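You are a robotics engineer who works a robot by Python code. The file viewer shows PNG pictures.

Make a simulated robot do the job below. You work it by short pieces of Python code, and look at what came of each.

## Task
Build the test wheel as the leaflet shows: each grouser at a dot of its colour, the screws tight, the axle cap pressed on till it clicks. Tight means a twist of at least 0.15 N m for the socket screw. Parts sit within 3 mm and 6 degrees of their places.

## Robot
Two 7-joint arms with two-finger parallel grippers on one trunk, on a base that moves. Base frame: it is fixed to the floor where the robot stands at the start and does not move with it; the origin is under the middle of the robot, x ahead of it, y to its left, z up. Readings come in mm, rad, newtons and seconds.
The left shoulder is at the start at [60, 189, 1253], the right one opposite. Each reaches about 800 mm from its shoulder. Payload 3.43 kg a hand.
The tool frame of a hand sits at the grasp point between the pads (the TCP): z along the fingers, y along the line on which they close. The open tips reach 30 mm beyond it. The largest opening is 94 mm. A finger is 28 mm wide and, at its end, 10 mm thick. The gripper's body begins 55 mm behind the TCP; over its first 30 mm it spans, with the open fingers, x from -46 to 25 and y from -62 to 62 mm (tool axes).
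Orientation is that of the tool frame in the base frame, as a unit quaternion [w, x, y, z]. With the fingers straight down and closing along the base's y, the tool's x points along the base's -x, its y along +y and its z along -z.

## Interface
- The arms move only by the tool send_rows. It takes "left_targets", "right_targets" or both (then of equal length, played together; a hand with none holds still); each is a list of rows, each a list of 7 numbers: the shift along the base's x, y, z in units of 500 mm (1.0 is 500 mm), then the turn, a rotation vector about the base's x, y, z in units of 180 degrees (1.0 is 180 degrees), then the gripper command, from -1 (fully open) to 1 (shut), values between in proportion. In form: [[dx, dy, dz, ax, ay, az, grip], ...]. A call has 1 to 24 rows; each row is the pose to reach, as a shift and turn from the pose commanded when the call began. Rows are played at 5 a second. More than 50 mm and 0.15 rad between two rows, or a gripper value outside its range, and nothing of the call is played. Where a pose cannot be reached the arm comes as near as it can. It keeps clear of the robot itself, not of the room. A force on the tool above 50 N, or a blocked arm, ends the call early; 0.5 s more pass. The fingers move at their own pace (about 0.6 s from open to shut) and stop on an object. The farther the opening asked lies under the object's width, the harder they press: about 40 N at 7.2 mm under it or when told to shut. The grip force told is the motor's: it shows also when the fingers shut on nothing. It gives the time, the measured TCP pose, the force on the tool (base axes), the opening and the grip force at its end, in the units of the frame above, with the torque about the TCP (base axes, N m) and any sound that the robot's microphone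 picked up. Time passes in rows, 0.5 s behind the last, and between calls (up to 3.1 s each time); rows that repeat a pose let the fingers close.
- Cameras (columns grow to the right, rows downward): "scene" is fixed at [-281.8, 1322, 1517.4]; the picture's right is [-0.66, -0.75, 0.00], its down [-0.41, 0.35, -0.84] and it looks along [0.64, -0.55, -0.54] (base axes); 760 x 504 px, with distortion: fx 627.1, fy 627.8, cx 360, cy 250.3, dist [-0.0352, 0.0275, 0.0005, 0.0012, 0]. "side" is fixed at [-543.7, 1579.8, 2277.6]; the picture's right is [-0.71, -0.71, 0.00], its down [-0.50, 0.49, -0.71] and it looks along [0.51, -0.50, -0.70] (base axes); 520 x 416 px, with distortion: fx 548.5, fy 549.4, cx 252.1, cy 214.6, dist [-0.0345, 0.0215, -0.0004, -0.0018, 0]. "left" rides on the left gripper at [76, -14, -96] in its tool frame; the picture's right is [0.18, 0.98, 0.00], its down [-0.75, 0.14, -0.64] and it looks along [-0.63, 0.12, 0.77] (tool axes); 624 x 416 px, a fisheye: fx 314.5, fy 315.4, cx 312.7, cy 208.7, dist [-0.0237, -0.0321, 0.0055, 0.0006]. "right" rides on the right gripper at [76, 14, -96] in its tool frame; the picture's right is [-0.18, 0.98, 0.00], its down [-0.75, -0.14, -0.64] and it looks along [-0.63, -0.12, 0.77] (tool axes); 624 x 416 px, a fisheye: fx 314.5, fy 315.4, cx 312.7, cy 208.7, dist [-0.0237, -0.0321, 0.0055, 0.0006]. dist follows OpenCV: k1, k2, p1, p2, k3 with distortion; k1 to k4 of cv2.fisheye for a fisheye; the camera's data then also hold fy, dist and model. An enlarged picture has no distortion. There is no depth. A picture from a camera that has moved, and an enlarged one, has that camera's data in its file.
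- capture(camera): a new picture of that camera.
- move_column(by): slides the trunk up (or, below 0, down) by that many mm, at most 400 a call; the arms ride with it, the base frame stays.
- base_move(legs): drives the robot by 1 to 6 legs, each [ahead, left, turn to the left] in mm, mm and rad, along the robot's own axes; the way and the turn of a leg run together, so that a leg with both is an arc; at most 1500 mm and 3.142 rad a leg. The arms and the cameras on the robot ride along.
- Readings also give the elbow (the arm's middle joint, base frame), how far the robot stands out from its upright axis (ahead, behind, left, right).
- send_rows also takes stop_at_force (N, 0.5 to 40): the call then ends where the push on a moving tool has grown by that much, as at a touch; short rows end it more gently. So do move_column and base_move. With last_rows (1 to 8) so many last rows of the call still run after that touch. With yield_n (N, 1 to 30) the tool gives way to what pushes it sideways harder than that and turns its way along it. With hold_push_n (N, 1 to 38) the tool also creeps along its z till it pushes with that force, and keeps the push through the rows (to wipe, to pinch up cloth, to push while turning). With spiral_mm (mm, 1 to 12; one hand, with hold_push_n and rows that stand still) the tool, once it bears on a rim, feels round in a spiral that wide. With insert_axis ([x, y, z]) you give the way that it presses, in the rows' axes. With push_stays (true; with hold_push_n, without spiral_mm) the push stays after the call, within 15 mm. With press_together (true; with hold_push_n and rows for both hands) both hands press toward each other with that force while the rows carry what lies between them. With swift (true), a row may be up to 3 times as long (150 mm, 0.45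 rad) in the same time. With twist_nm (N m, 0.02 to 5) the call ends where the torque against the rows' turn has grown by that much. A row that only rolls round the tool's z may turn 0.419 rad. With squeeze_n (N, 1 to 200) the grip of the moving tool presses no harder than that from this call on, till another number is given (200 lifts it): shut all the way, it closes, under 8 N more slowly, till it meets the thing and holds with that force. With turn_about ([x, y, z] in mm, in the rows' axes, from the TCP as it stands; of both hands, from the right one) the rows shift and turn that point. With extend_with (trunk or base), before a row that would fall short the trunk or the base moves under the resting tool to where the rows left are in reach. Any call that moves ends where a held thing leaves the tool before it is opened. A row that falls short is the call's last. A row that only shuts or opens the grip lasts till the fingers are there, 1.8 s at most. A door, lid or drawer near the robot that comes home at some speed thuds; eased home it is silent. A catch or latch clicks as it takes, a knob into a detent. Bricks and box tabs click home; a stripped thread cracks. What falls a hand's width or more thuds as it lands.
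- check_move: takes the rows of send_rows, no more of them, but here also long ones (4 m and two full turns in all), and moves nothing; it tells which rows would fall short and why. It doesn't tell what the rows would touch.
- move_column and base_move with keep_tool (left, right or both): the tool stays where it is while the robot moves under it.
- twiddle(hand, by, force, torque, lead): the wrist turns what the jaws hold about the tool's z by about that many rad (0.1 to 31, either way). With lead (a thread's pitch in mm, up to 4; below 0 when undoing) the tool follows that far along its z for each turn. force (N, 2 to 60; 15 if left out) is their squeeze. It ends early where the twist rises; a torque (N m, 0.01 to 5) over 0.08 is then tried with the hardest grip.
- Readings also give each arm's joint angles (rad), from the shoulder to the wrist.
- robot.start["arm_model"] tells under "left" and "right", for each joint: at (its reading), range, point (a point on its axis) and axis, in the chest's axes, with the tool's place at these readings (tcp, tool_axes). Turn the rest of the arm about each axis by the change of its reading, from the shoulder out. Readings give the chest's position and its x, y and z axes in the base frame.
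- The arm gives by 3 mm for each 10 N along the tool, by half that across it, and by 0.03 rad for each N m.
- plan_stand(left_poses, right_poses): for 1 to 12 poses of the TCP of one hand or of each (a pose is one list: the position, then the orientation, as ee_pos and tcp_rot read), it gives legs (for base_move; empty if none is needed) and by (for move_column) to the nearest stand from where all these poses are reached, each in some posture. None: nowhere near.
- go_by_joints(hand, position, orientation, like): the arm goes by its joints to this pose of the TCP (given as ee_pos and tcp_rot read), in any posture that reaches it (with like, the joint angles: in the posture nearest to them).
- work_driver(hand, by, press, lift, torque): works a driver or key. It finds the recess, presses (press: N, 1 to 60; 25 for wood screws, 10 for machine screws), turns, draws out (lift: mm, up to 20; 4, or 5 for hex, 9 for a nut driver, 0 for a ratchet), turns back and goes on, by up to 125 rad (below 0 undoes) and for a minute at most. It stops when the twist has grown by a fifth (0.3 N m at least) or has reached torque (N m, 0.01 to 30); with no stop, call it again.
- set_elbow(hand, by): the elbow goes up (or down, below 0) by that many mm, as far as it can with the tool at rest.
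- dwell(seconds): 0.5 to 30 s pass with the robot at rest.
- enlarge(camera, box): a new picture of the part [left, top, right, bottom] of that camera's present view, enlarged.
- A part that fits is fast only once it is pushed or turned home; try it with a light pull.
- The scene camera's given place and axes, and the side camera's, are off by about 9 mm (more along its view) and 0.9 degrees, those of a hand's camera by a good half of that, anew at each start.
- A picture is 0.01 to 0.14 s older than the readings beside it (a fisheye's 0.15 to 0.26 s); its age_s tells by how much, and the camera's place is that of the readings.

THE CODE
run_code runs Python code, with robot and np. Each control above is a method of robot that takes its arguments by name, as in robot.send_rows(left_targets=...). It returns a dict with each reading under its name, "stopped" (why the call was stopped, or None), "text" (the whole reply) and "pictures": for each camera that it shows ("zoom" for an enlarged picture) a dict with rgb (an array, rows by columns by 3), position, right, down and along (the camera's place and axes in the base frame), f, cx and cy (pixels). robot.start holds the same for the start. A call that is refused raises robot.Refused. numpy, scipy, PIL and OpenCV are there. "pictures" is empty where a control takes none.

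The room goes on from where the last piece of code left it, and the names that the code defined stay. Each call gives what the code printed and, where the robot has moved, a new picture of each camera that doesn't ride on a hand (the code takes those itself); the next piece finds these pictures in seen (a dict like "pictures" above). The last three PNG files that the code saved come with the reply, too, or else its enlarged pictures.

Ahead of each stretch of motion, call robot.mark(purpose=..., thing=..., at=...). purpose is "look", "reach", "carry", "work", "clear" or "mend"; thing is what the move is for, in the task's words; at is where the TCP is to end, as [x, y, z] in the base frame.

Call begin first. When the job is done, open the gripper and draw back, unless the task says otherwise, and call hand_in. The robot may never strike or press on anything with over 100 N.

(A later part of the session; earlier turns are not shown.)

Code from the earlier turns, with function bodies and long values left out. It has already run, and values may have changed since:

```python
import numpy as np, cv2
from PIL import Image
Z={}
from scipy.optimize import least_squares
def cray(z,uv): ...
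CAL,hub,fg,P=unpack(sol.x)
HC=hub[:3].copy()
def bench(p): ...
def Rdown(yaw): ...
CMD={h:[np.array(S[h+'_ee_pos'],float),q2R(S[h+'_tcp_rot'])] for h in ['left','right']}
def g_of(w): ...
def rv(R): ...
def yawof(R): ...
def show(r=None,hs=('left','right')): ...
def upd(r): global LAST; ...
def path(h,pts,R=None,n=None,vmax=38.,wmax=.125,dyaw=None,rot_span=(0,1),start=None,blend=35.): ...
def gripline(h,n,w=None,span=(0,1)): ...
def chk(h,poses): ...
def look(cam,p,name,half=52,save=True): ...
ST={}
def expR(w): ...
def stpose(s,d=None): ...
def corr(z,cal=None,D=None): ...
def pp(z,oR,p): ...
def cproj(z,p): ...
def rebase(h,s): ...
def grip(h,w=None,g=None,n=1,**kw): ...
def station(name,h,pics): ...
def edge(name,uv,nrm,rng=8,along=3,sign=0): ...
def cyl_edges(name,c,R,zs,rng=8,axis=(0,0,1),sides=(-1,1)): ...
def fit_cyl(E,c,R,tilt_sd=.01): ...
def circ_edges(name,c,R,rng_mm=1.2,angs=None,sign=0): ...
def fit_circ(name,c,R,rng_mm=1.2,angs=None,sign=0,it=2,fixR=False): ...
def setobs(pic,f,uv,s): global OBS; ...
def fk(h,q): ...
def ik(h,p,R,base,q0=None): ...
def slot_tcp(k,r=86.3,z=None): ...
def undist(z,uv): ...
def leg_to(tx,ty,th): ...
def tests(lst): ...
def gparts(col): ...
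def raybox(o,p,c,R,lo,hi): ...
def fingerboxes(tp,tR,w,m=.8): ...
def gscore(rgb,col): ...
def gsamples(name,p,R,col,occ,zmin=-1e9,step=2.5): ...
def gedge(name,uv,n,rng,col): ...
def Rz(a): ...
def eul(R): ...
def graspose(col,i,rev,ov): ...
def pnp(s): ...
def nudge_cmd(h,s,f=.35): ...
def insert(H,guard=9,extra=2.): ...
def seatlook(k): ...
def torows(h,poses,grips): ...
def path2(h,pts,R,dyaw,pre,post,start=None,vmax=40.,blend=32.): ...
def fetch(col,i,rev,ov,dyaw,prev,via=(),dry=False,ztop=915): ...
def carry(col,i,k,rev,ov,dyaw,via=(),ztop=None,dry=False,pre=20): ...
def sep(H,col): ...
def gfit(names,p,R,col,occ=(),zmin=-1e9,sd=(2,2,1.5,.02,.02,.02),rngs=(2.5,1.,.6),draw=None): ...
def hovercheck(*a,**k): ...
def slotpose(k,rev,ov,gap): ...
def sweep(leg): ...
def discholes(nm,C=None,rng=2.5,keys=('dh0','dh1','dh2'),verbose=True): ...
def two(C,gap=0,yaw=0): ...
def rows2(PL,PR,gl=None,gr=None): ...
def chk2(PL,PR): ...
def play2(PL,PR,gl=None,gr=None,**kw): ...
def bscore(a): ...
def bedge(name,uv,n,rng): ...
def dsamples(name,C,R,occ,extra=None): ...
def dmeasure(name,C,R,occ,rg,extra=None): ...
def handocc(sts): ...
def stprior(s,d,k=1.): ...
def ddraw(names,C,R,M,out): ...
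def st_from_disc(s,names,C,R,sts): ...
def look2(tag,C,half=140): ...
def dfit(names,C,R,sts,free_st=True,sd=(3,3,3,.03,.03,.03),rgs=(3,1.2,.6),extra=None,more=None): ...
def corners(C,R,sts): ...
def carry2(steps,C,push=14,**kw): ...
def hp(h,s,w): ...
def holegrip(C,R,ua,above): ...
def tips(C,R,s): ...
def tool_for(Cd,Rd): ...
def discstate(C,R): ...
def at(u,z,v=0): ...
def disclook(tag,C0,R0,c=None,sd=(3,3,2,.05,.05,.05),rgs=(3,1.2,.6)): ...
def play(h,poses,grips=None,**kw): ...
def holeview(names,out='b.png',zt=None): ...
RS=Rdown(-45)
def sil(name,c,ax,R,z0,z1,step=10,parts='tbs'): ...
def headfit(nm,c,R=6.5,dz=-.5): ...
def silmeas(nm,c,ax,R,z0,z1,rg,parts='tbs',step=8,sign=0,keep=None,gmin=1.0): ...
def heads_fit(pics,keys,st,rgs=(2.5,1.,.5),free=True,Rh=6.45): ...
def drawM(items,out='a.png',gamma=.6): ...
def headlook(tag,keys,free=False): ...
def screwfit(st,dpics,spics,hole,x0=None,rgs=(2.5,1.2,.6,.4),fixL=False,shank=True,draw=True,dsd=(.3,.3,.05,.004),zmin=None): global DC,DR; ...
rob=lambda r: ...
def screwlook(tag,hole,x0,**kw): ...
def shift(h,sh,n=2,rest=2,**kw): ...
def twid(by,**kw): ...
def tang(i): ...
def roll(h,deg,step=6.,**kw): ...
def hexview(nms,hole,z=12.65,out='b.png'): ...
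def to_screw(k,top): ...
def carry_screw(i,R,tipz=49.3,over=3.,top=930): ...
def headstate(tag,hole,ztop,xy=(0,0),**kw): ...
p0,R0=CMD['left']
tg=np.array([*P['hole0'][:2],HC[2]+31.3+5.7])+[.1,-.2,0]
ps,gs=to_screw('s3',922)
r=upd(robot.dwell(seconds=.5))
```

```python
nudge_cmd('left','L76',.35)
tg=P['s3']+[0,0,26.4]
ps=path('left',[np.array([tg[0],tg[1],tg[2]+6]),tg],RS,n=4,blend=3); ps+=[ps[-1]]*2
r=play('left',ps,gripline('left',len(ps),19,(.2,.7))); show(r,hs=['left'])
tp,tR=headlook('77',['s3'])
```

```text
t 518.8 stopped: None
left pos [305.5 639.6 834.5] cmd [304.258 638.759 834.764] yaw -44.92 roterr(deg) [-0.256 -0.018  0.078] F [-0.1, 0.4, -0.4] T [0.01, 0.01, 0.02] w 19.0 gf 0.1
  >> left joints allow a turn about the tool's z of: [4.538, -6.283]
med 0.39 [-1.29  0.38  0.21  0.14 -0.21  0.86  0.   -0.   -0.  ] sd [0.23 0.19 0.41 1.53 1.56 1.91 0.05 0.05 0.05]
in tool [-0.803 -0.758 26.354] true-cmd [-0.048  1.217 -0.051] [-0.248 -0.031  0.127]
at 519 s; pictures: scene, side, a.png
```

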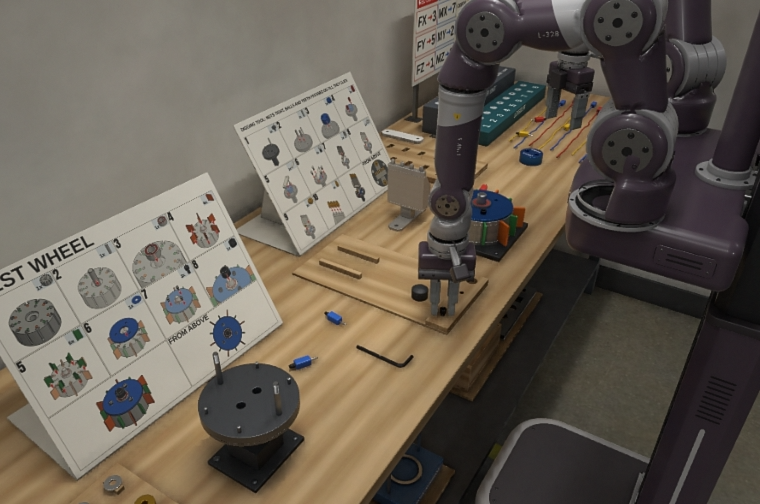

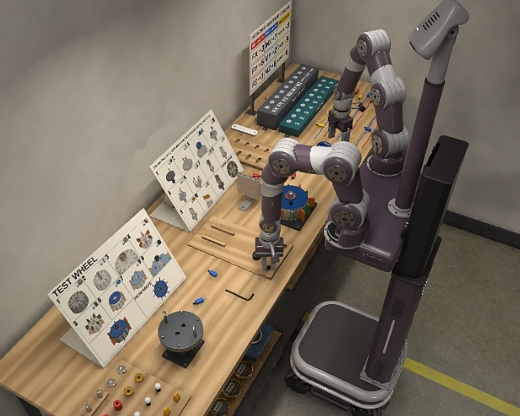

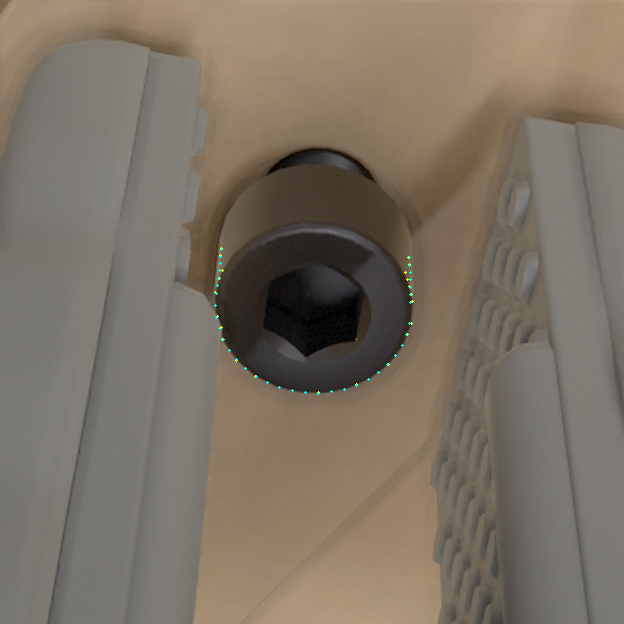

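```python
rebase('left','L77'); p0,R0=CMD['left']; sh=np.array([0,-1.1,0])
r=play('left',[(p0+sh,R0)]*4,[g_of(19),g_of(19),g_of(13),g_of(7.5)]); show(r,hs=['left'])
assert 9<r['left_width']<13.5 and r['left_grasp_force']>12
ps,hov=carry_screw(2,RS,tipz=49.6,top=935); c=chk('left',ps); print(len(ps),c); assert 'every row' in c
robot.mark(purpose='carry',thing='third socket screw',at=[float(x) for x in hov-[0,0,13]])
r=play('left',ps); r=upd(robot.dwell(seconds=.5)); show(r,hs=['left'])
F=screwlook('78',2,[0,0,26.4,0,0],dsd=(.15,.15,.1,.003),fixL=True,ssd=.4,lsd=.03)
```

```text
t 519.9 stopped: None
left pos [302.9 637.3 833.5] cmd [304.211 638.876 834.712] yaw -44.92 roterr(deg) [-0.07   0.162 -0.049] F [0.5, 0.1, 0.2] T [-0.01, -0.02, 0.0] w 11.8 gf 21.5
  >> left joints allow a turn about the tool's z of: [4.538, -6.283]
17 every row is in reach
t 524.0 stopped: None
left pos [453.5 310.5 907.4] cmd [455.212 311.037 906.067] yaw -45.28 roterr(deg) [-0.044 -0.106 -0.284] F [0.0, 0.7, -0.2] T [0.0, -0.01, -0.02] w 11.8 gf 21.6
med 0.21 {'l78': 66, 's78': 24} [('l78_s', 18), ('l78_s', 4), ('l78_s', 21), ('s78', 21), ('s78', 11), ('s78', 21)]
station [ 0.68 -0.98 -0.41 -1.1   0.65 -0.54] disc [ 0.085  0.134 -0.029  0.001] screw in tool [ 0.06  0.09 25.86] lean deg [0.24 0.4 ] L 23.20
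sd [0.117 0.142 0.135 1.365 1.352 1.426 0.093 0.104 0.067 0.002 0.143 0.083 0.163 0.005 0.004 0.01 ]
tip - disc hole [-1.34 -1.28  4.58]  tip - hub hole [-0.9  -1.32  9.16] top - hub hole [-0.98 -1.45 32.36] axis [-0.18 -0.34] true-cmd [-1.03 -1.52  0.92] [-0.11 -0.07 -0.31]
at 524 s; pictures: scene, side, a.png
```

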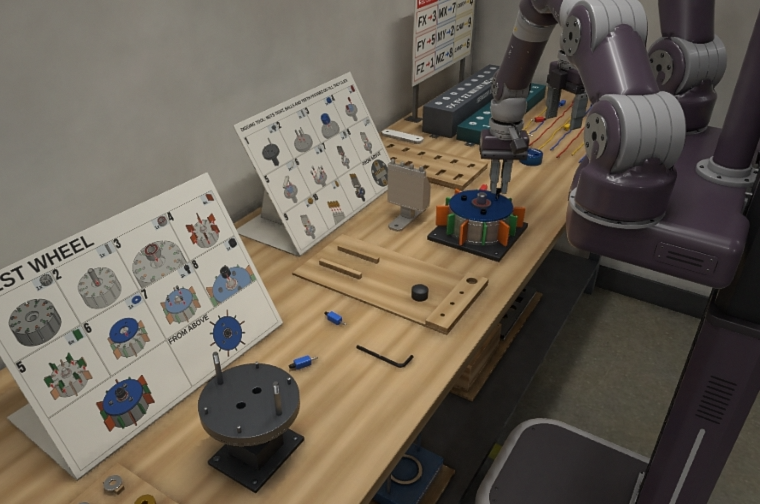

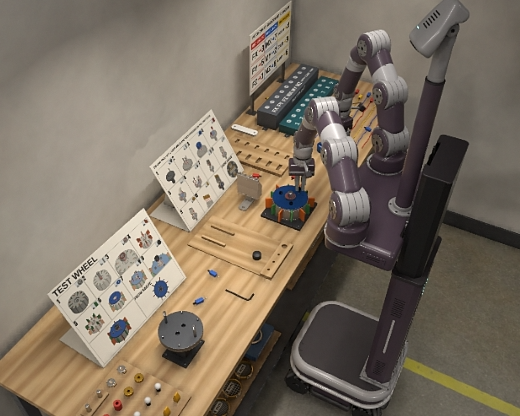

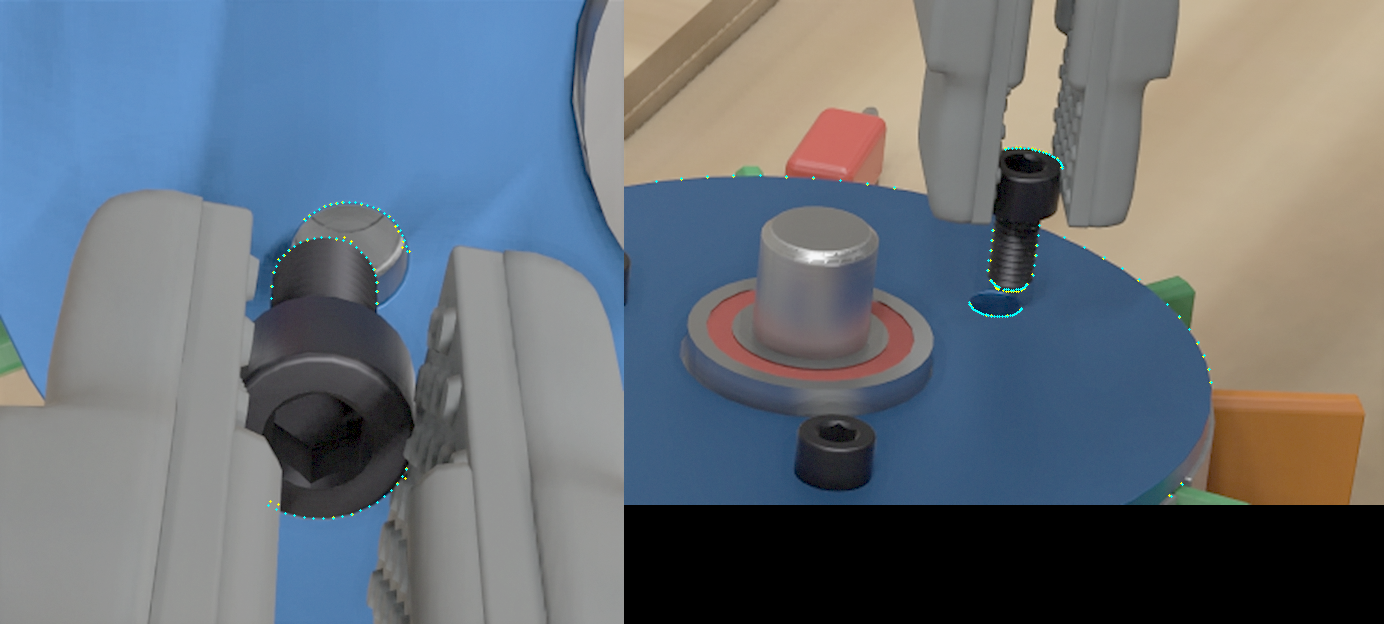

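```python
DC=F['C'].copy(); DR=F['R'].copy(); X0=F['x'][10:15].copy()
rebase('left','L78')
r=shift('left',[.9,1.0,-3.0],n=2,rest=3); show(r,hs=['left'])
F=screwlook('79',2,X0,dsd=(.1,.1,.1,.002),fixL=True,rgs=(1.5,.8,.4))
```

```text
t 525.0 stopped: None
left pos [455.1 311.  903.3] cmd [455.084 310.522 903.991] yaw -45.28 roterr(deg) [ 0.063 -0.037  0.031] F [-0.1, 0.0, 0.4] T [-0.02, 0.01, 0.06] w 11.8 gf 21.6
  >> left joints allow a turn about the tool's z of: [2.793, -3.142]
med 0.18 {'l79': 65, 's79': 23} [('l79_s', 18), ('l79_s', 4), ('l79_s', 21), ('s79', 21), ('s79', 11), ('s79', 12)]
station [ 0.29 -0.64  0.28 -0.99  1.06 -0.91] disc [ 0.009  0.017 -0.014  0.   ] screw in tool [ 0.1   0.07 25.77] lean deg [0.23 0.44] L 23.20
sd [0.106 0.122 0.1   1.32  1.329 1.39  0.072 0.08  0.057 0.002 0.072 0.057 0.088 0.003 0.003 0.01 ]
tip - disc hole [-0.18 -0.43  1.27]  tip - hub hole [ 0.27 -0.45  5.84] top - hub hole [ 0.19 -0.6  29.04] axis [-0.2  -0.37] true-cmd [ 0.31 -0.16 -0.42] [ 0.01  0.02 -0.02]
at 525 s; pictures: scene, side, a.png
```

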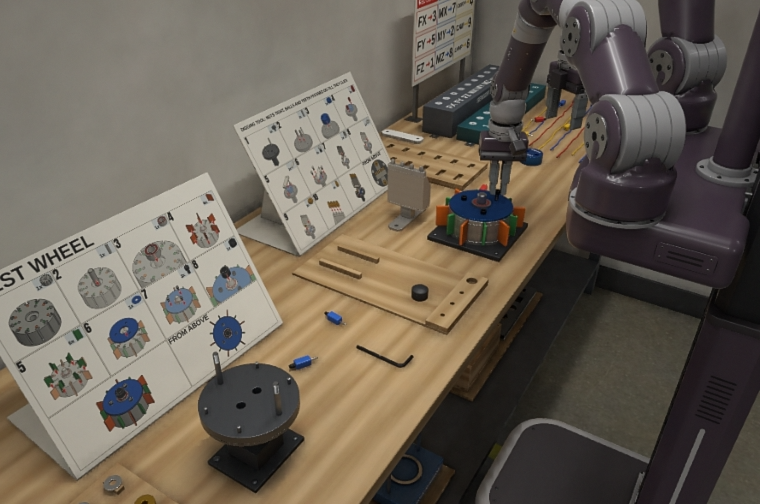

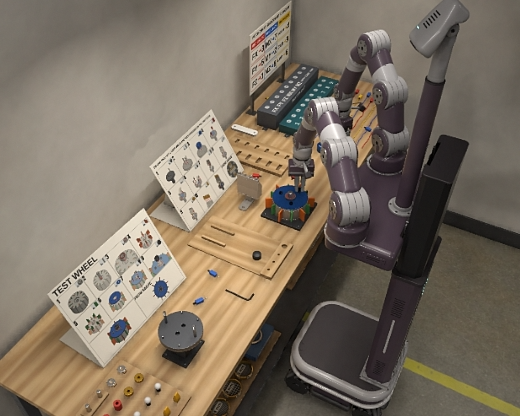

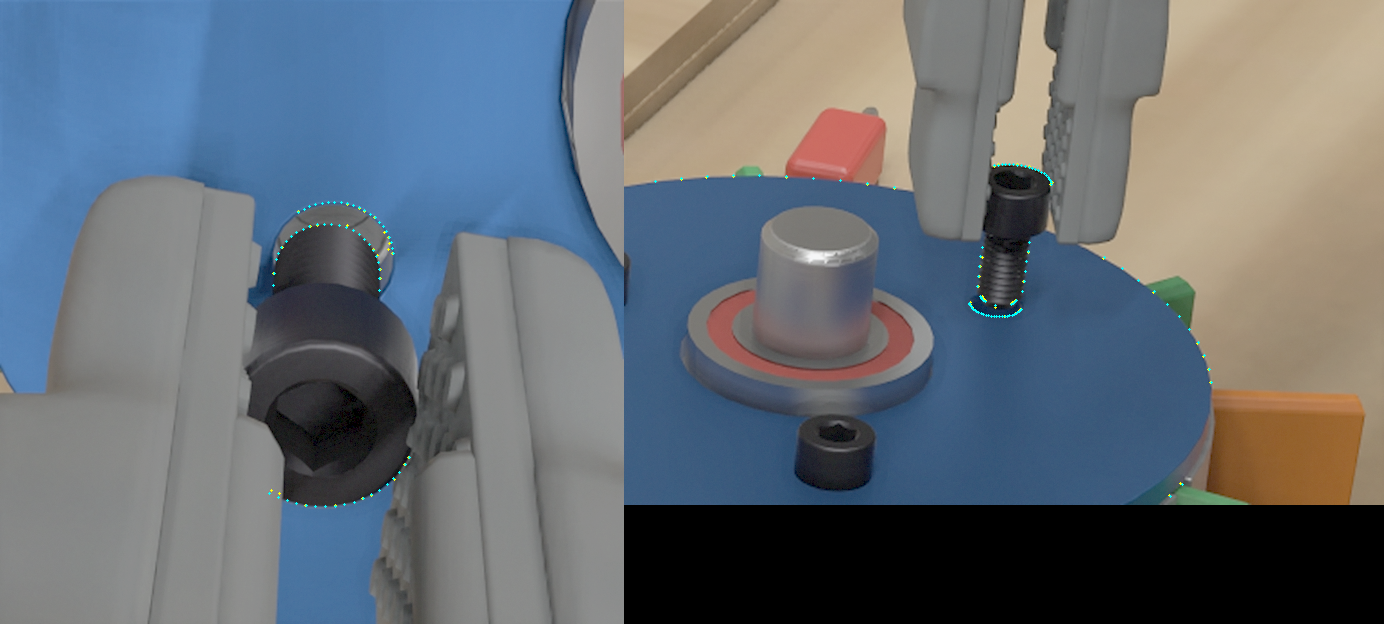

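```python
rebase('left','L79'); p0,R0=CMD['left']
offs=[(0,.35,-.8),(-.05,.42,-2.3),(-.1,.45,-4.),(-.15,.45,-5.6),(-.15,.45,-7.3),(-.15,.45,-8.8),(-.15,.45,-10.),(-.15,.45,-11.),(-.15,.45,-11.8),(-.15,.45,-12.6)]
robot.mark(purpose='work',thing='third socket screw, into its hole and turned in',at=[float(x) for x in p0+offs[-2]])
r=play('left',[(p0+np.array(o),R0) for o in offs],stop_at_force=4)
r=upd(robot.dwell(seconds=0.5)); show(r,hs=['left'])
F=screwlook('80',2,X0,dsd=(.1,.1,.1,.002),fixL=True,rgs=(1.5,.8,.4),ssd=.3); print('contact tips',stpose('L80')[0][2]-31.3-HC[2])
```

```text
!! stopped in row 10 (left hand): the force on the tool changed by as much as was asked; the commanded pose now lies on the row's line, as far along as the tool got
t 528.0 stopped: None
left pos [455.4 311.6 891.9] cmd [455.244 310.81  891.9  ] yaw -45.28 roterr(deg) [ 0.057 -0.061  0.052] F [-0.7, -0.1, 0.1] T [0.02, 0.01, -0.02] w 11.7 gf 22.0
med 0.19 {'l80': 59, 's80': 30} [('l80_s', 18), ('s80', 21), ('s80', 2)]
station [ 0.59 -1.16  0.2  -0.51  1.04  0.07] disc [0.087 0.066 0.004 0.   ] screw in tool [ 0.42  0.03 25.8 ] lean deg [0.23 0.4 ] L 23.20
sd [0.13  0.134 0.131 1.381 1.39  1.504 0.074 0.081 0.056 0.002 0.138 0.07  0.183 0.005 0.005 0.01 ]
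tip - disc hole [  0.06  -0.19 -10.27]  tip - hub hole [ 0.6  -0.16 -5.68] top - hub hole [ 0.53 -0.31 17.52] axis [-0.17 -0.37] true-cmd [ 0.75 -0.37  0.2 ] [ 0.03 -0.    0.06]
contact tips 12.028508135677384
at 528 s; pictures: scene, side, a.png
```

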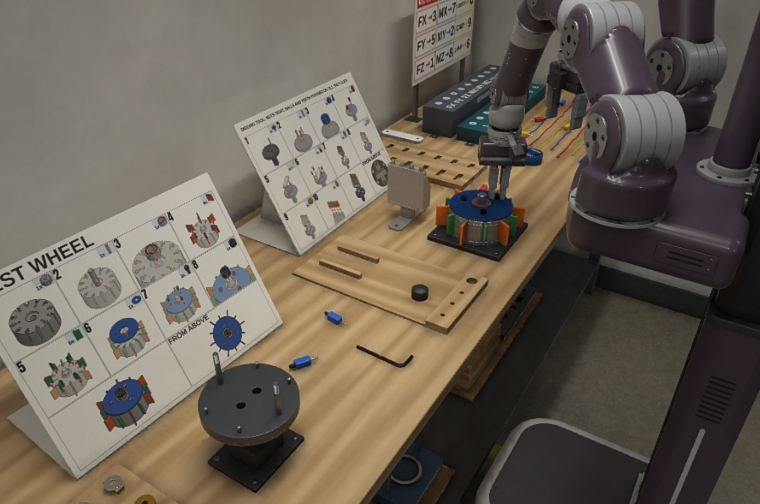

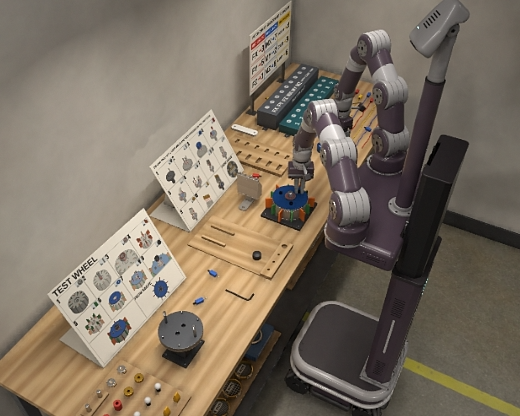

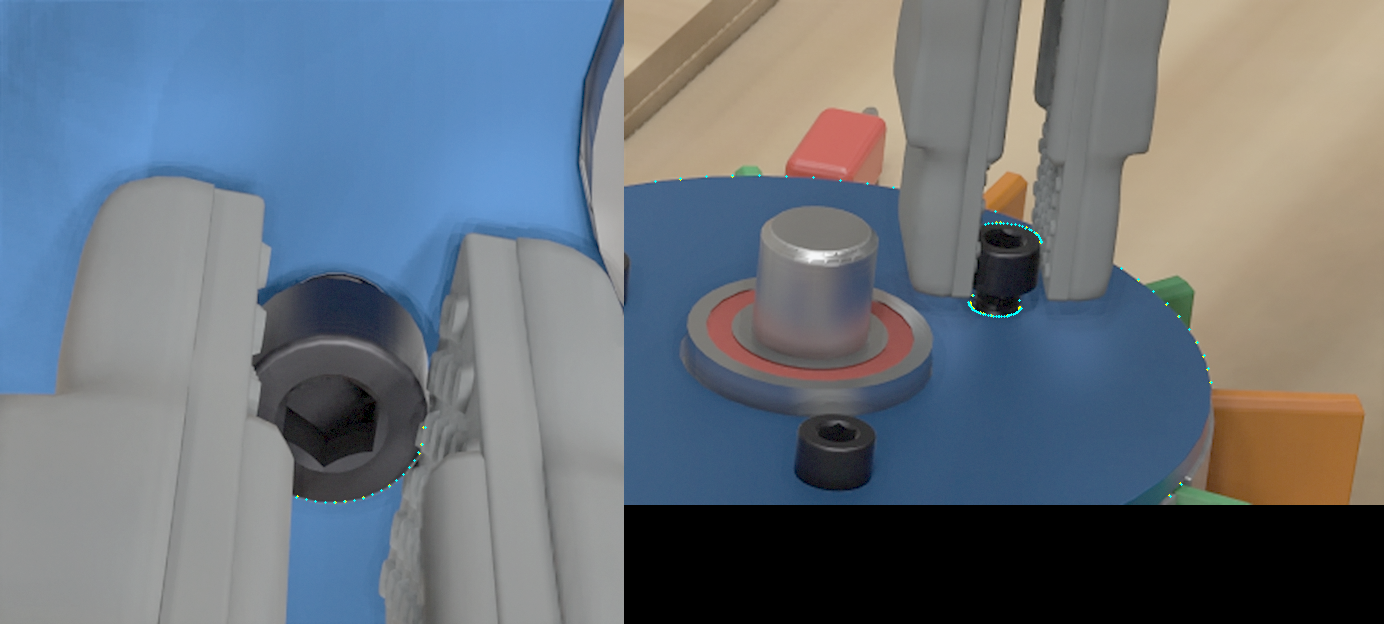

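```python
r=twid(7.85,force=15,lead=0.8)
F=headstate('81',2,16.1)
```

```text
!! fingers rolled: 7.854
  !! strokes: 4
moved [-1.1  0.2 -0.2] yaw -45.283759472318835 -> -135.3331809628258
t 553.1 stopped: None
left pos [454.3 311.8 891.7] cmd [454.3 311.8 891.7] yaw -135.33 roterr(deg) [0. 0. 0.] F [1.0, 0.3, 0.0] T [-0.03, -0.02, 0.0] w 19.9 gf 0.1
  >> fingers rolled: 7.854
  >> strokes: 4
med 0.14 {'l81': 50, 'sw81': 68} [('l81_s', 31)]
station [ 0.83 -0.59 -0.91  0.35 -0.57  1.28] disc [ 0.07   0.037  0.005 -0.   ] screw in tool [-0.55  0.46 26.4 ] lean deg [-0.01  0.  ] L 23.20
sd [0.178 0.193 0.154 1.522 1.514 1.553 0.077 0.081 0.043 0.003 0.55  0.092 0.815 0.005 0.005 0.01 ]
tip - disc hole [ -0.78  -0.69 -12.16]  tip - hub hole [-0.27 -0.69 -7.57] top - hub hole [-0.21 -0.62 15.63] axis [0.14 0.18] true-cmd [ 0.83 -0.59 -0.91] [ 0.02 -0.03  0.07]
contact tips above hub 10.73 (bearing 9.7); head top 15.63 (on the hole axis 16.64); head bottom above the disc 4.04; hand off axis [-0.31  0.2 ]
at 553 s; pictures: scene, side, a.png, b.png
```

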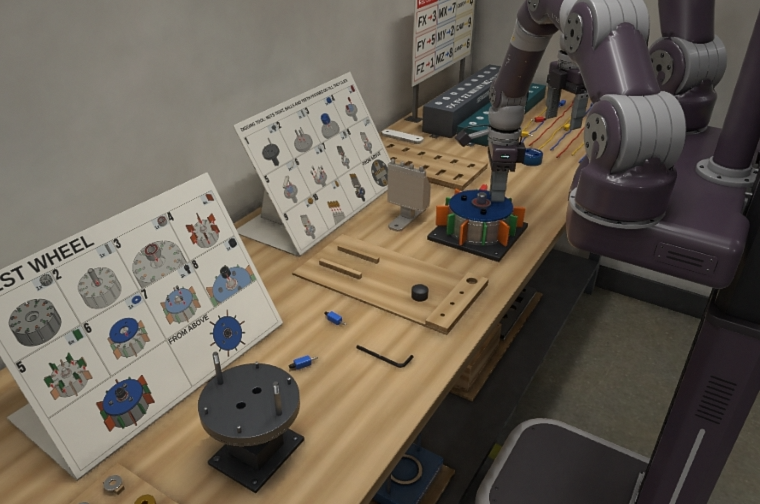

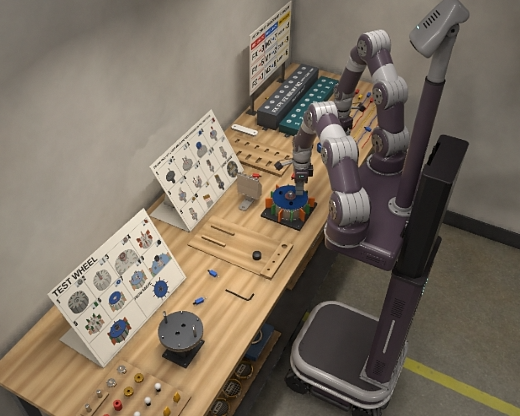

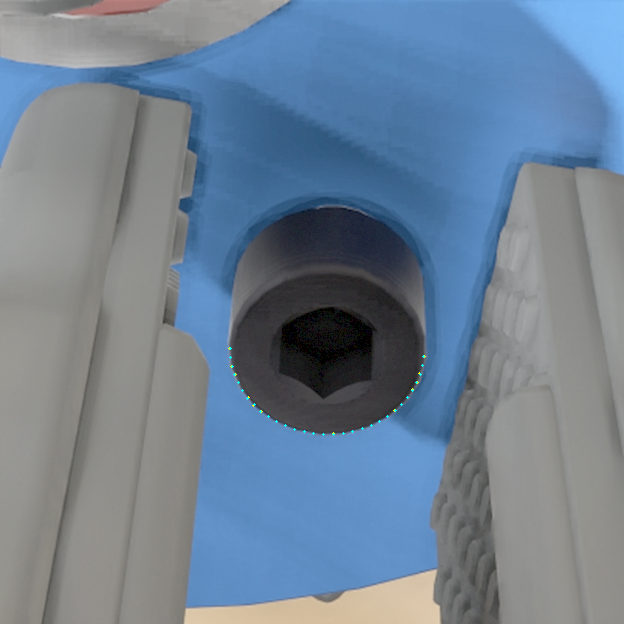

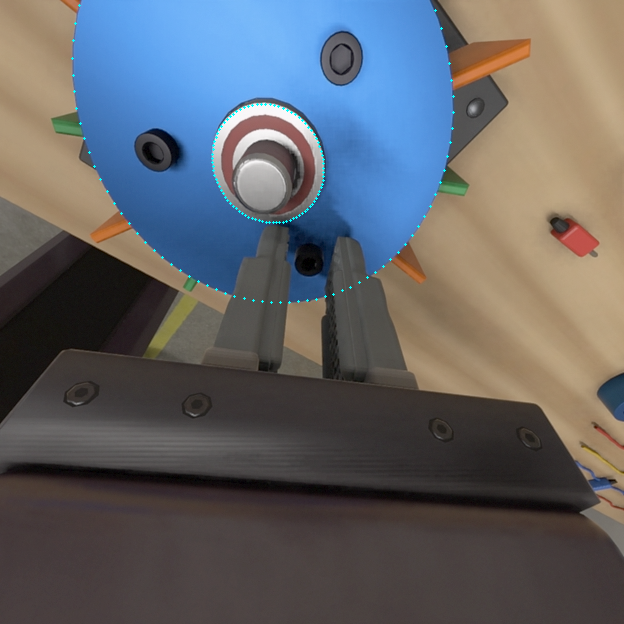

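```python
r=twid(19.5,force=35,lead=0.08,torque=0.19)
F=headstate('82',2,12.8)
```

```text
!! fingers rolled: 17.331
  !! strokes: 8
  !! stopped: the twist at the wrist rose to the torque asked for
moved [ 1.6  0.5 -1.5] yaw -135.3331809628258 -> -4.012371410163013
t 620.2 stopped: the twist at the wrist rose to the torque asked for
left pos [455.9 312.3 890.2] cmd [455.9 312.3 890.2] yaw -4.01 roterr(deg) [0. 0. 0.] F [0.1, 0.8, 1.0] T [-0.02, 0.0, -0.03] w 18.8 gf 0.1
  >> fingers rolled: 17.331
  >> strokes: 8
  >> stopped: the twist at the wrist rose to the torque asked for
med 0.18 {'l82': 57, 'sw82': 66} [('l82_s', 31), ('s82', 4)]
station [-0.01 -1.46 -0.28  1.07  1.71  0.93] disc [ 0.07   0.056 -0.004  0.   ] screw in tool [-0.16  0.03 28.92] lean deg [-0.01  0.01] L 23.20
sd [0.158 0.214 0.261 1.469 1.491 1.54  0.077 0.081 0.043 0.003 0.211 0.048 0.318 0.005 0.005 0.01 ]
tip - disc hole [ -0.08  -0.34 -15.55]  tip - hub hole [  0.43  -0.31 -10.97] top - hub hole [ 0.61 -0.25 12.23] axis [0.44 0.15] true-cmd [-0.01 -1.46 -0.28] [0.06 0.1  0.05]
contact tips above hub 9.86 (bearing 9.7); head top 12.23 (on the hole axis 13.24); head bottom above the disc 0.65; hand off axis [0.42 0.02]
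at 620 s; pictures: scene, side, a.png, b.png
```

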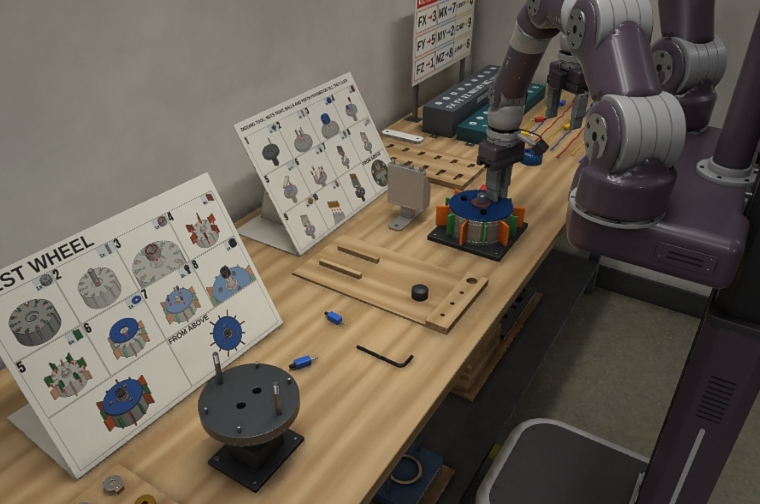

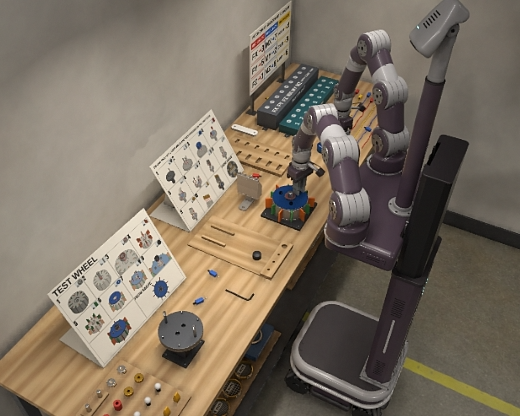

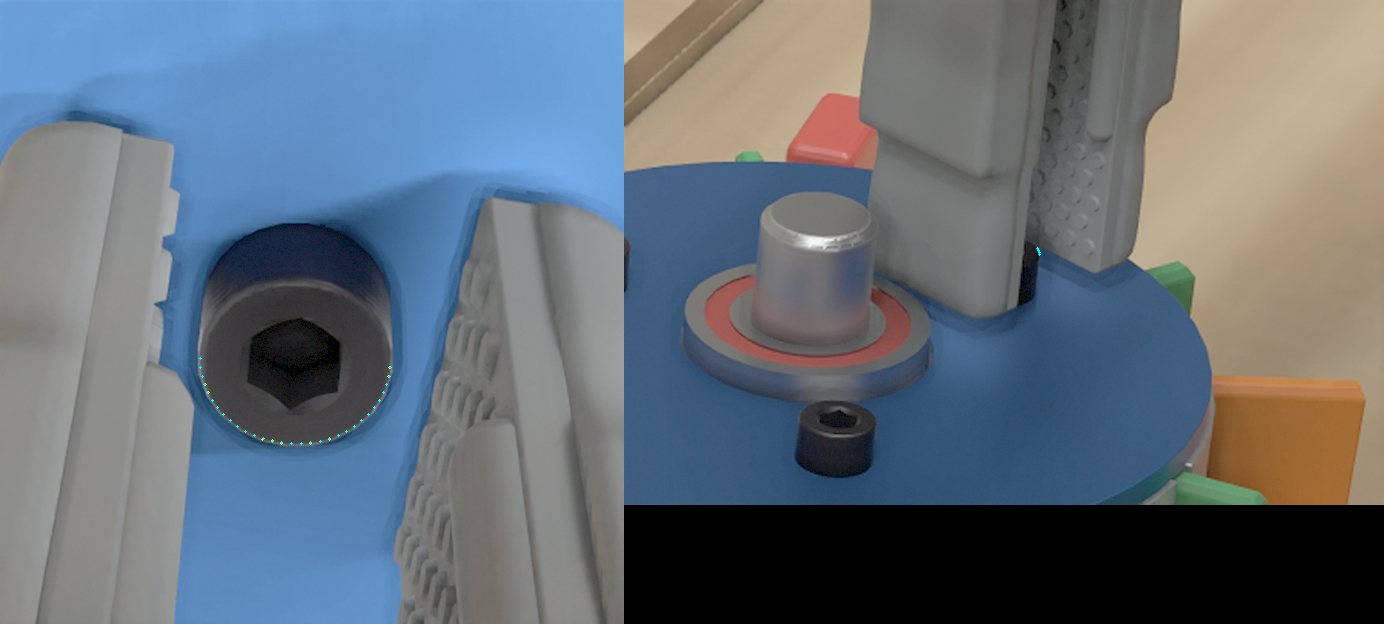

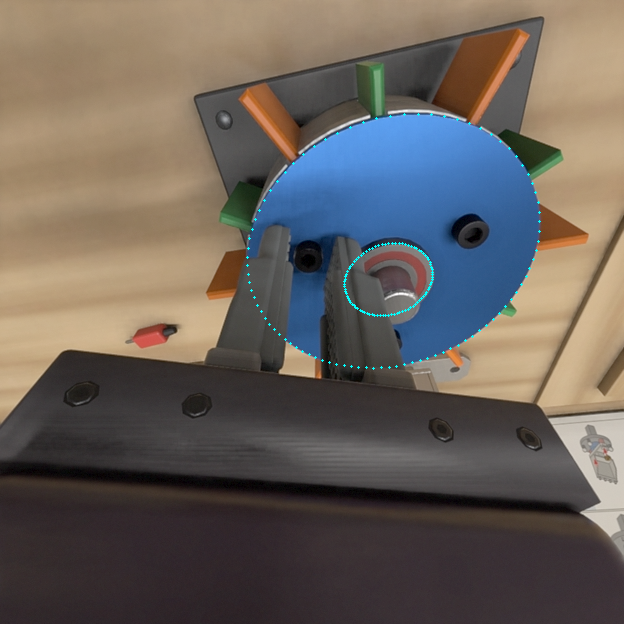

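```python
DONE=[1,0,2]; DC=F['C'].copy(); DR=F['R'].copy()
look('scene',np.array([379,621,797.]),'s83_cap',14); look('scene',P['bring']+[0,0,12],'s83_ax',14); look('side',np.array([379,621,797.]),'d83_cap',10,save=False)
look('left',P['bring']+[0,0,15],'l83_ax',45); Z['l83_ax']['st']='L82'
def cylfit(pics,c,R,z0,z1,parts,free=(1,1,0,1,0,0),rgs=(2.5,1.2,.5),keep=None,out='a.png'):
    """upright cylinder: x, y, z of c, R, z0, z1"""
    x=np.array([*c,R,z0,z1],float); x0=x.copy(); sd=np.where(np.array(free)>0,5,.001); ez=np.array([0,0,1.])
    for rg in rgs:
        M=[]
        for nm in pics:
            for pt in parts[nm] if isinstance(parts,dict) else parts:
                m=silmeas(nm,x[:3],ez,x[3],x[4],x[5],rg,pt,6,0,keep)
                if len(m[0]): M.append((nm,pt,*m))
        xs=x.copy()
        def pts(x,pt,Q): 
            q=Q*[x[3]/xs[3],x[3]/xs[3],1]; q[:,2]+=(x[5]-xs[5])*(pt=='t')+(x[4]-xs[4])*(pt=='b'); return x[:3]+q
        f=lambda x:np.concatenate([rob(((cproj(nm,pts(x,pt,Q))-E)*N).sum(1)/.8) for nm,pt,Q,E,N in M]+[(x-x0)/sd])
        o=least_squares(f,x); x=o.x
    print(x.round(2),'med %.2f'%np.median(np.abs(o.fun)),'sd',np.sqrt(np.diag(np.linalg.inv(o.jac.T@o.jac))).round(2))
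    drawM([(nm,pts(x,pt,Q),E) for nm,pt,Q,E,N in M],out,.5); return x
xc=cylfit(['s83_cap','l48'],[379,621,784.7],16,0.3,18,{'s83_cap':'sb','l48':'sb'},free=(1,1,1,1,0,0))
```

```text
[379.68 621.47 784.07  15.93   0.3   18.  ] med 0.21 sd [0.04 0.04 0.05 0.02 0.   0.  ]
at 620 s; pictures: s83_ax.png, l83_ax.png, a.png
```

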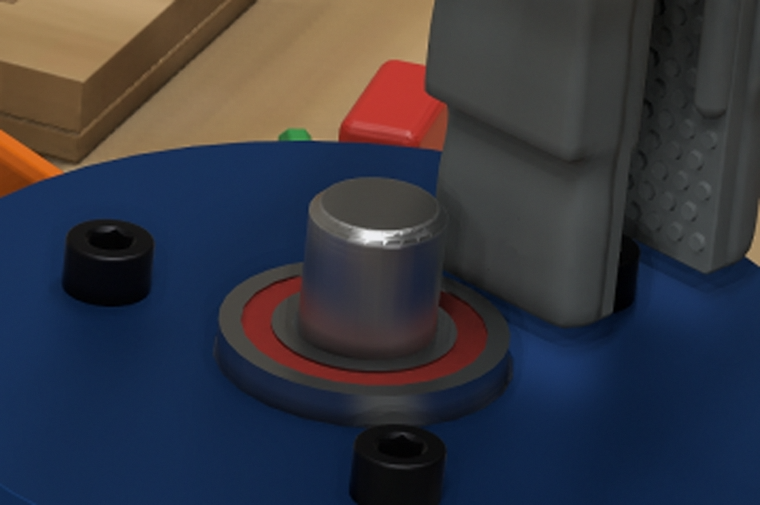

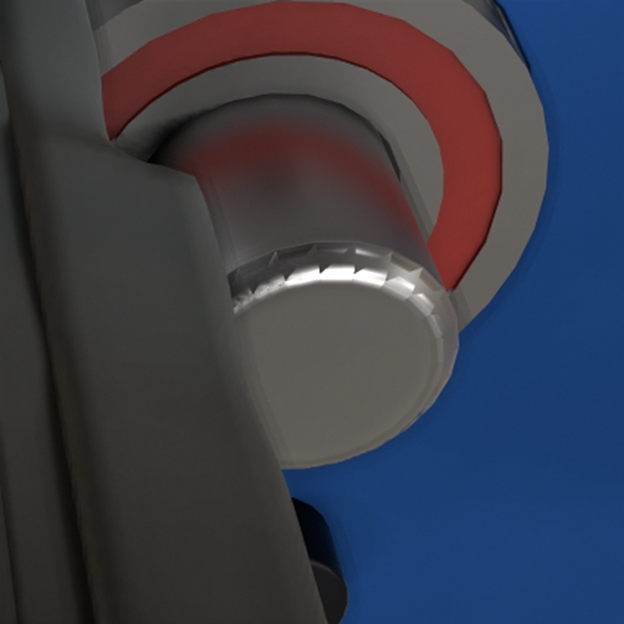

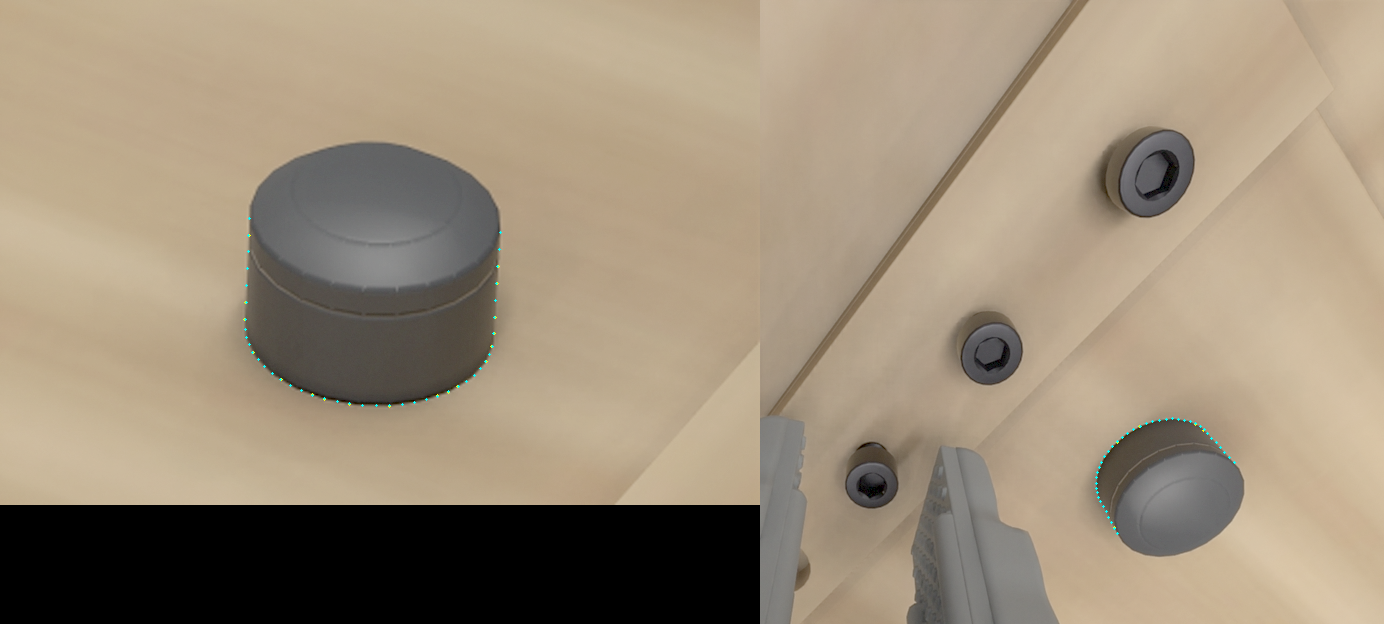

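```python
P['cap']=np.array([379.68,621.47,784.2])
tp82,tR82=stpose('L82'); fb=fingerboxes(tp82,tR82,19,1.5)
def kp(q,k): return True
xa=cylfit(['s83_ax','l81','l73'],[*P['bring'][:2],HC[2]],9.9,13,28,{'s83_ax':'st','l81':'t','l73':'t'},free=(1,1,0,1,0,1),rgs=(1.5,.8,.5),out='b.png')
print('axle - bring',xa[:2]-P['bring'][:2],'axle - HC',xa[:2]-HC[:2])
for nm,uv in[('seam',(372,314)),('shoulder',(374,290)),('flat',(377,244)),('bottom',(370,405))]:
    o,d=cray(Z['s83_cap'],uv); R_={'flat':10.8}.get(nm,15.95); a=d[:2]@d[:2]; b=2*(o-P['cap'])[:2]@d[:2]; c=(o-P['cap'])[:2]@(o-P['cap'])[:2]-R_**2; t=(-b-np.sqrt(b*b-4*a*c))/2/a; print(nm,(o+t*d)[2]-P['cap'][2])
im=np.array(Image.open('b.png')); Image.fromarray(np.hstack([im[:505,150:620],cv2.resize(im[110:250,760+200:760+340],(505,505)),cv2.resize(im[110:250,1384+220:1384+360],(505,505))])).save('b.png')
```

```text
[464.74 350.98 848.77   9.76  13.    28.82] med 0.57 sd [0.05 0.06 0.   0.04 0.   0.06]
axle - bring [0.238 0.491] axle - HC [0.013 0.031]
seam 14.606158551149974
shoulder 18.38493149269118
flat 21.80414506534146
bottom 0.19742090968759385
at 620 s; pictures: b.png
```

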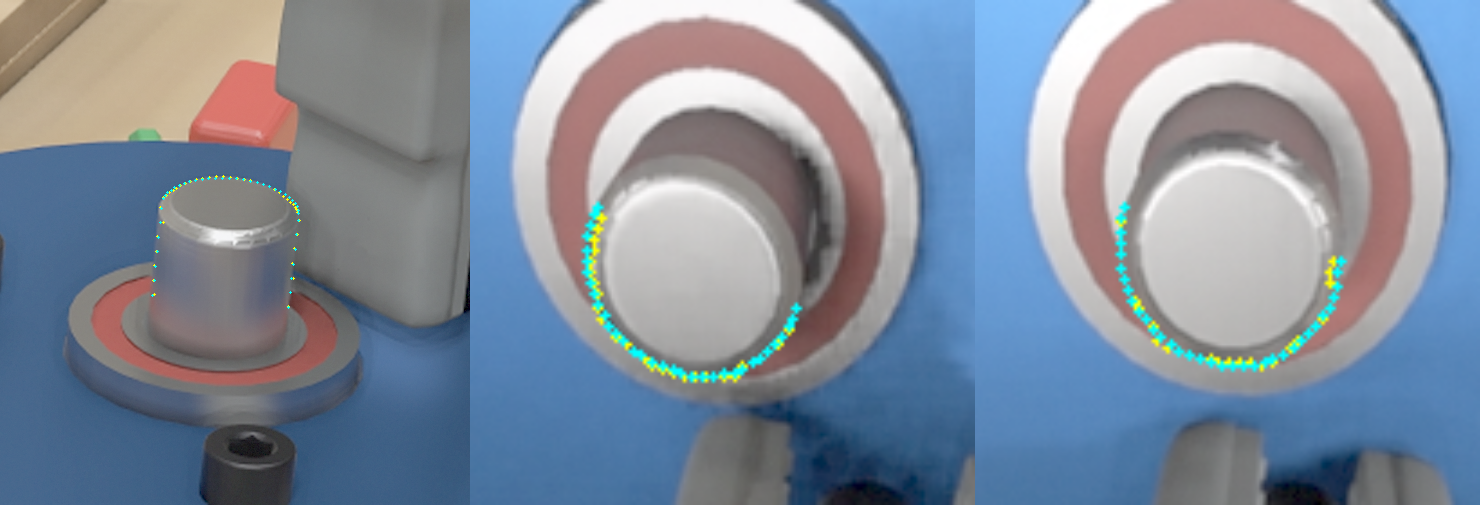

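```python
P['axtop']=np.array([464.74,350.98,HC[2]+29.5])
rebase('left','L82'); p0,R0=CMD['left']; tg=P['cap']+[0,0,31.3+4]; d=tg-p0; d[2]=0; d/=np.linalg.norm(d); top=925
first=[(p0+[0,0,4],R0),(p0+[0,0,16],R0)]
ps=first+path('left',[np.array([p0[0],p0[1],top]),np.array([*(tg-d*75)[:2],top-6]),tg+[0,0,58],tg],RS,start=first[-1],rot_span=(.15,.7),blend=22)
ps+=[ps[-1]]
gs=gripline('left',len(ps),48,(.35,.7)); print(len(ps),chk('left',ps))
for (p,R),g in zip(ps,gs): print(bench(p).round(0),round(p[2]-31.3-HC[2]),round(np.linalg.norm((p-HC)[:2])),round(yawof(R)),round((1-g)*47))
```

```text
16 every row is in reach
[525. 169. 894.] 14 41 -4 19
[525. 169. 906.] 26 41 -4 19
[525. 171. 915.] 35 40 -4 19
[526. 189. 924.] 44 25 -4 19
[528. 224. 924.] 44 25 -5 19
[529. 261. 923.] 43 58 -12 21
[531. 299. 922.] 42 95 -19 26
[533. 337. 921.] 41 132 -27 31
[534. 374. 920.] 40 169 -34 37
[536. 412. 917.] 37 207 -41 42
[538. 446. 901.] 21 241 -45 47
[539. 478. 882.] 2 273 -45 48
[540. 489. 851.] -29 284 -45 48
[540. 489. 829.] -51 284 -45 48
[540. 489. 820.] -61 284 -45 48
[540. 489. 820.] -61 284 -45 48
at 620 s; pictures: scene, side
```

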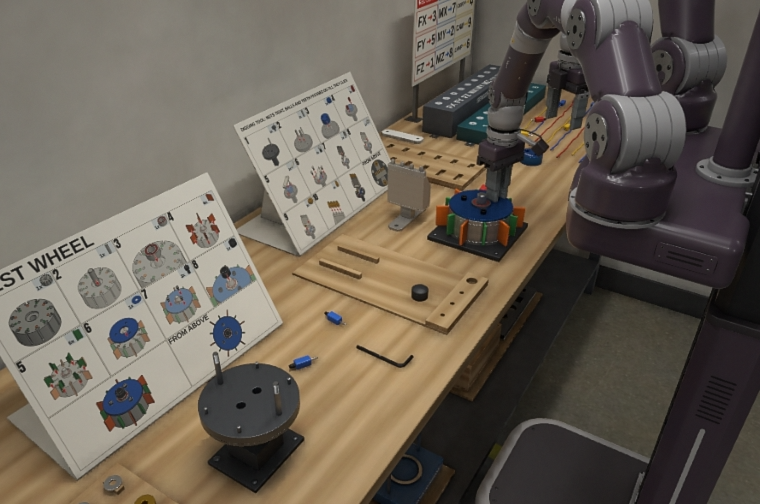

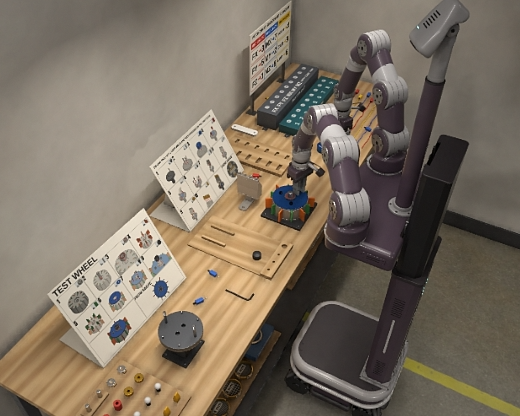

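```python
ps=[(p+[0,0,2.5] if i>=len(ps)-4 else p,R) for i,(p,R) in enumerate(ps)]
robot.mark(purpose='reach',thing='axle cap',at=[float(x) for x in tg])
r=play('left',ps,gs); r=upd(robot.dwell(seconds=.5)); show(r,hs=['left'])
look('left',P['cap']+[0,0,11],'l84',70); station('L84','left',['l84']); look('scene',P['cap']+[0,0,15],'s84',22)
```

```text
t 624.1 stopped: None
left pos [378.5 622.4 822. ] cmd [379.68 621.47 822.  ] yaw -45.18 roterr(deg) [-0.256 -0.018 -0.178] F [0.2, -0.4, 0.2] T [-0.03, 0.01, 0.02] w 47.7 gf 0.1
at 624 s; pictures: scene, side, l84.png, s84.png
```

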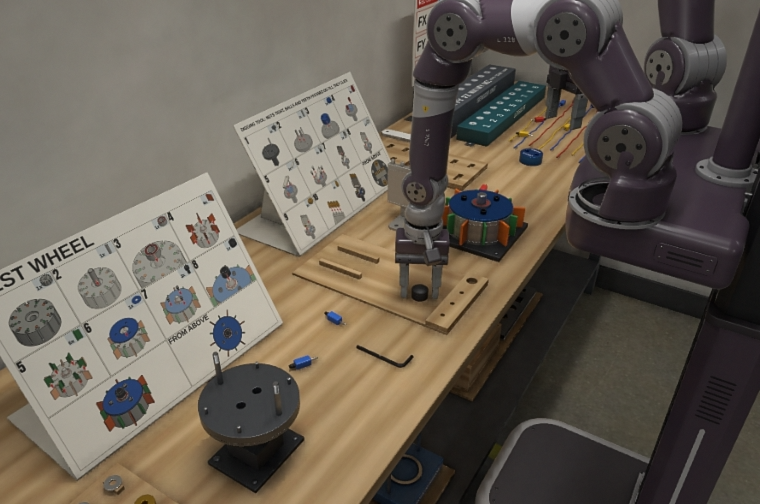

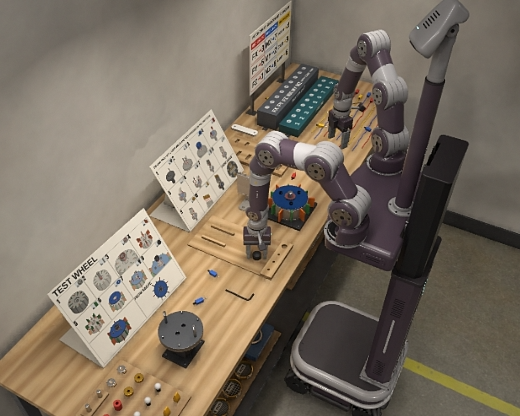

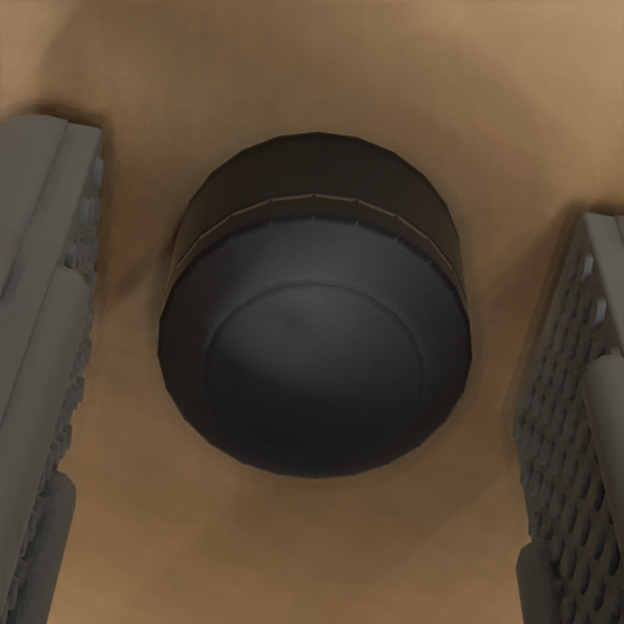

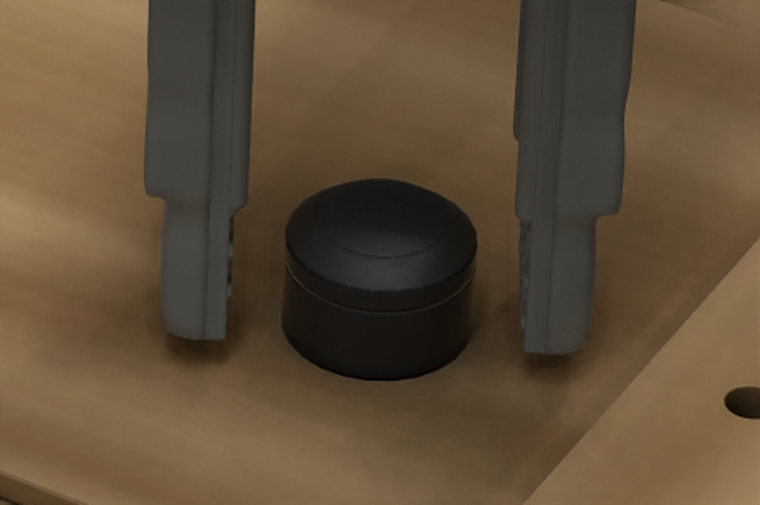

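```python
def cap_st(st,nm,c,rgs=(2.5,1.2,.5)):
    ez=np.array([0,0,1.]); x=ST[st]['d'].copy()
    for rg in rgs:
        Q,E,N=silmeas(nm,c,ez,15.93,.2,18.3,rg,'tb',6,1)
        f=lambda x:np.concatenate([rob(((pp(Z[nm],corr(Z[nm],None,{st:x}),c+Q)-E)*N).sum(1)/.9),stprior(st,x)])
        o=least_squares(f,x); x=o.x; ST[st]['d']=x.copy()
    tp,tR=stpose(st); print('med %.2f'%np.median(np.abs(o.fun)),x.round(2),'cap bottom in tool',(tR.T@(c-tp)).round(2),'true-cmd',(tp-CMD['left'][0]).round(2),np.degrees(rv(tR@CMD['left'][1].T)).round(2))
    drawM([(nm,c+Q,E)])
cap_st('L84','l84',P['cap'])
```

```text
med 0.36 [ 0.38  0.75 -0.31  1.44 -0.75  0.25] cap bottom in tool [-1.65 -0.56 37.5 ] true-cmd [-0.8   1.68 -0.31] [-0.17 -0.06 -0.16]
at 624 s; pictures: a.png
```

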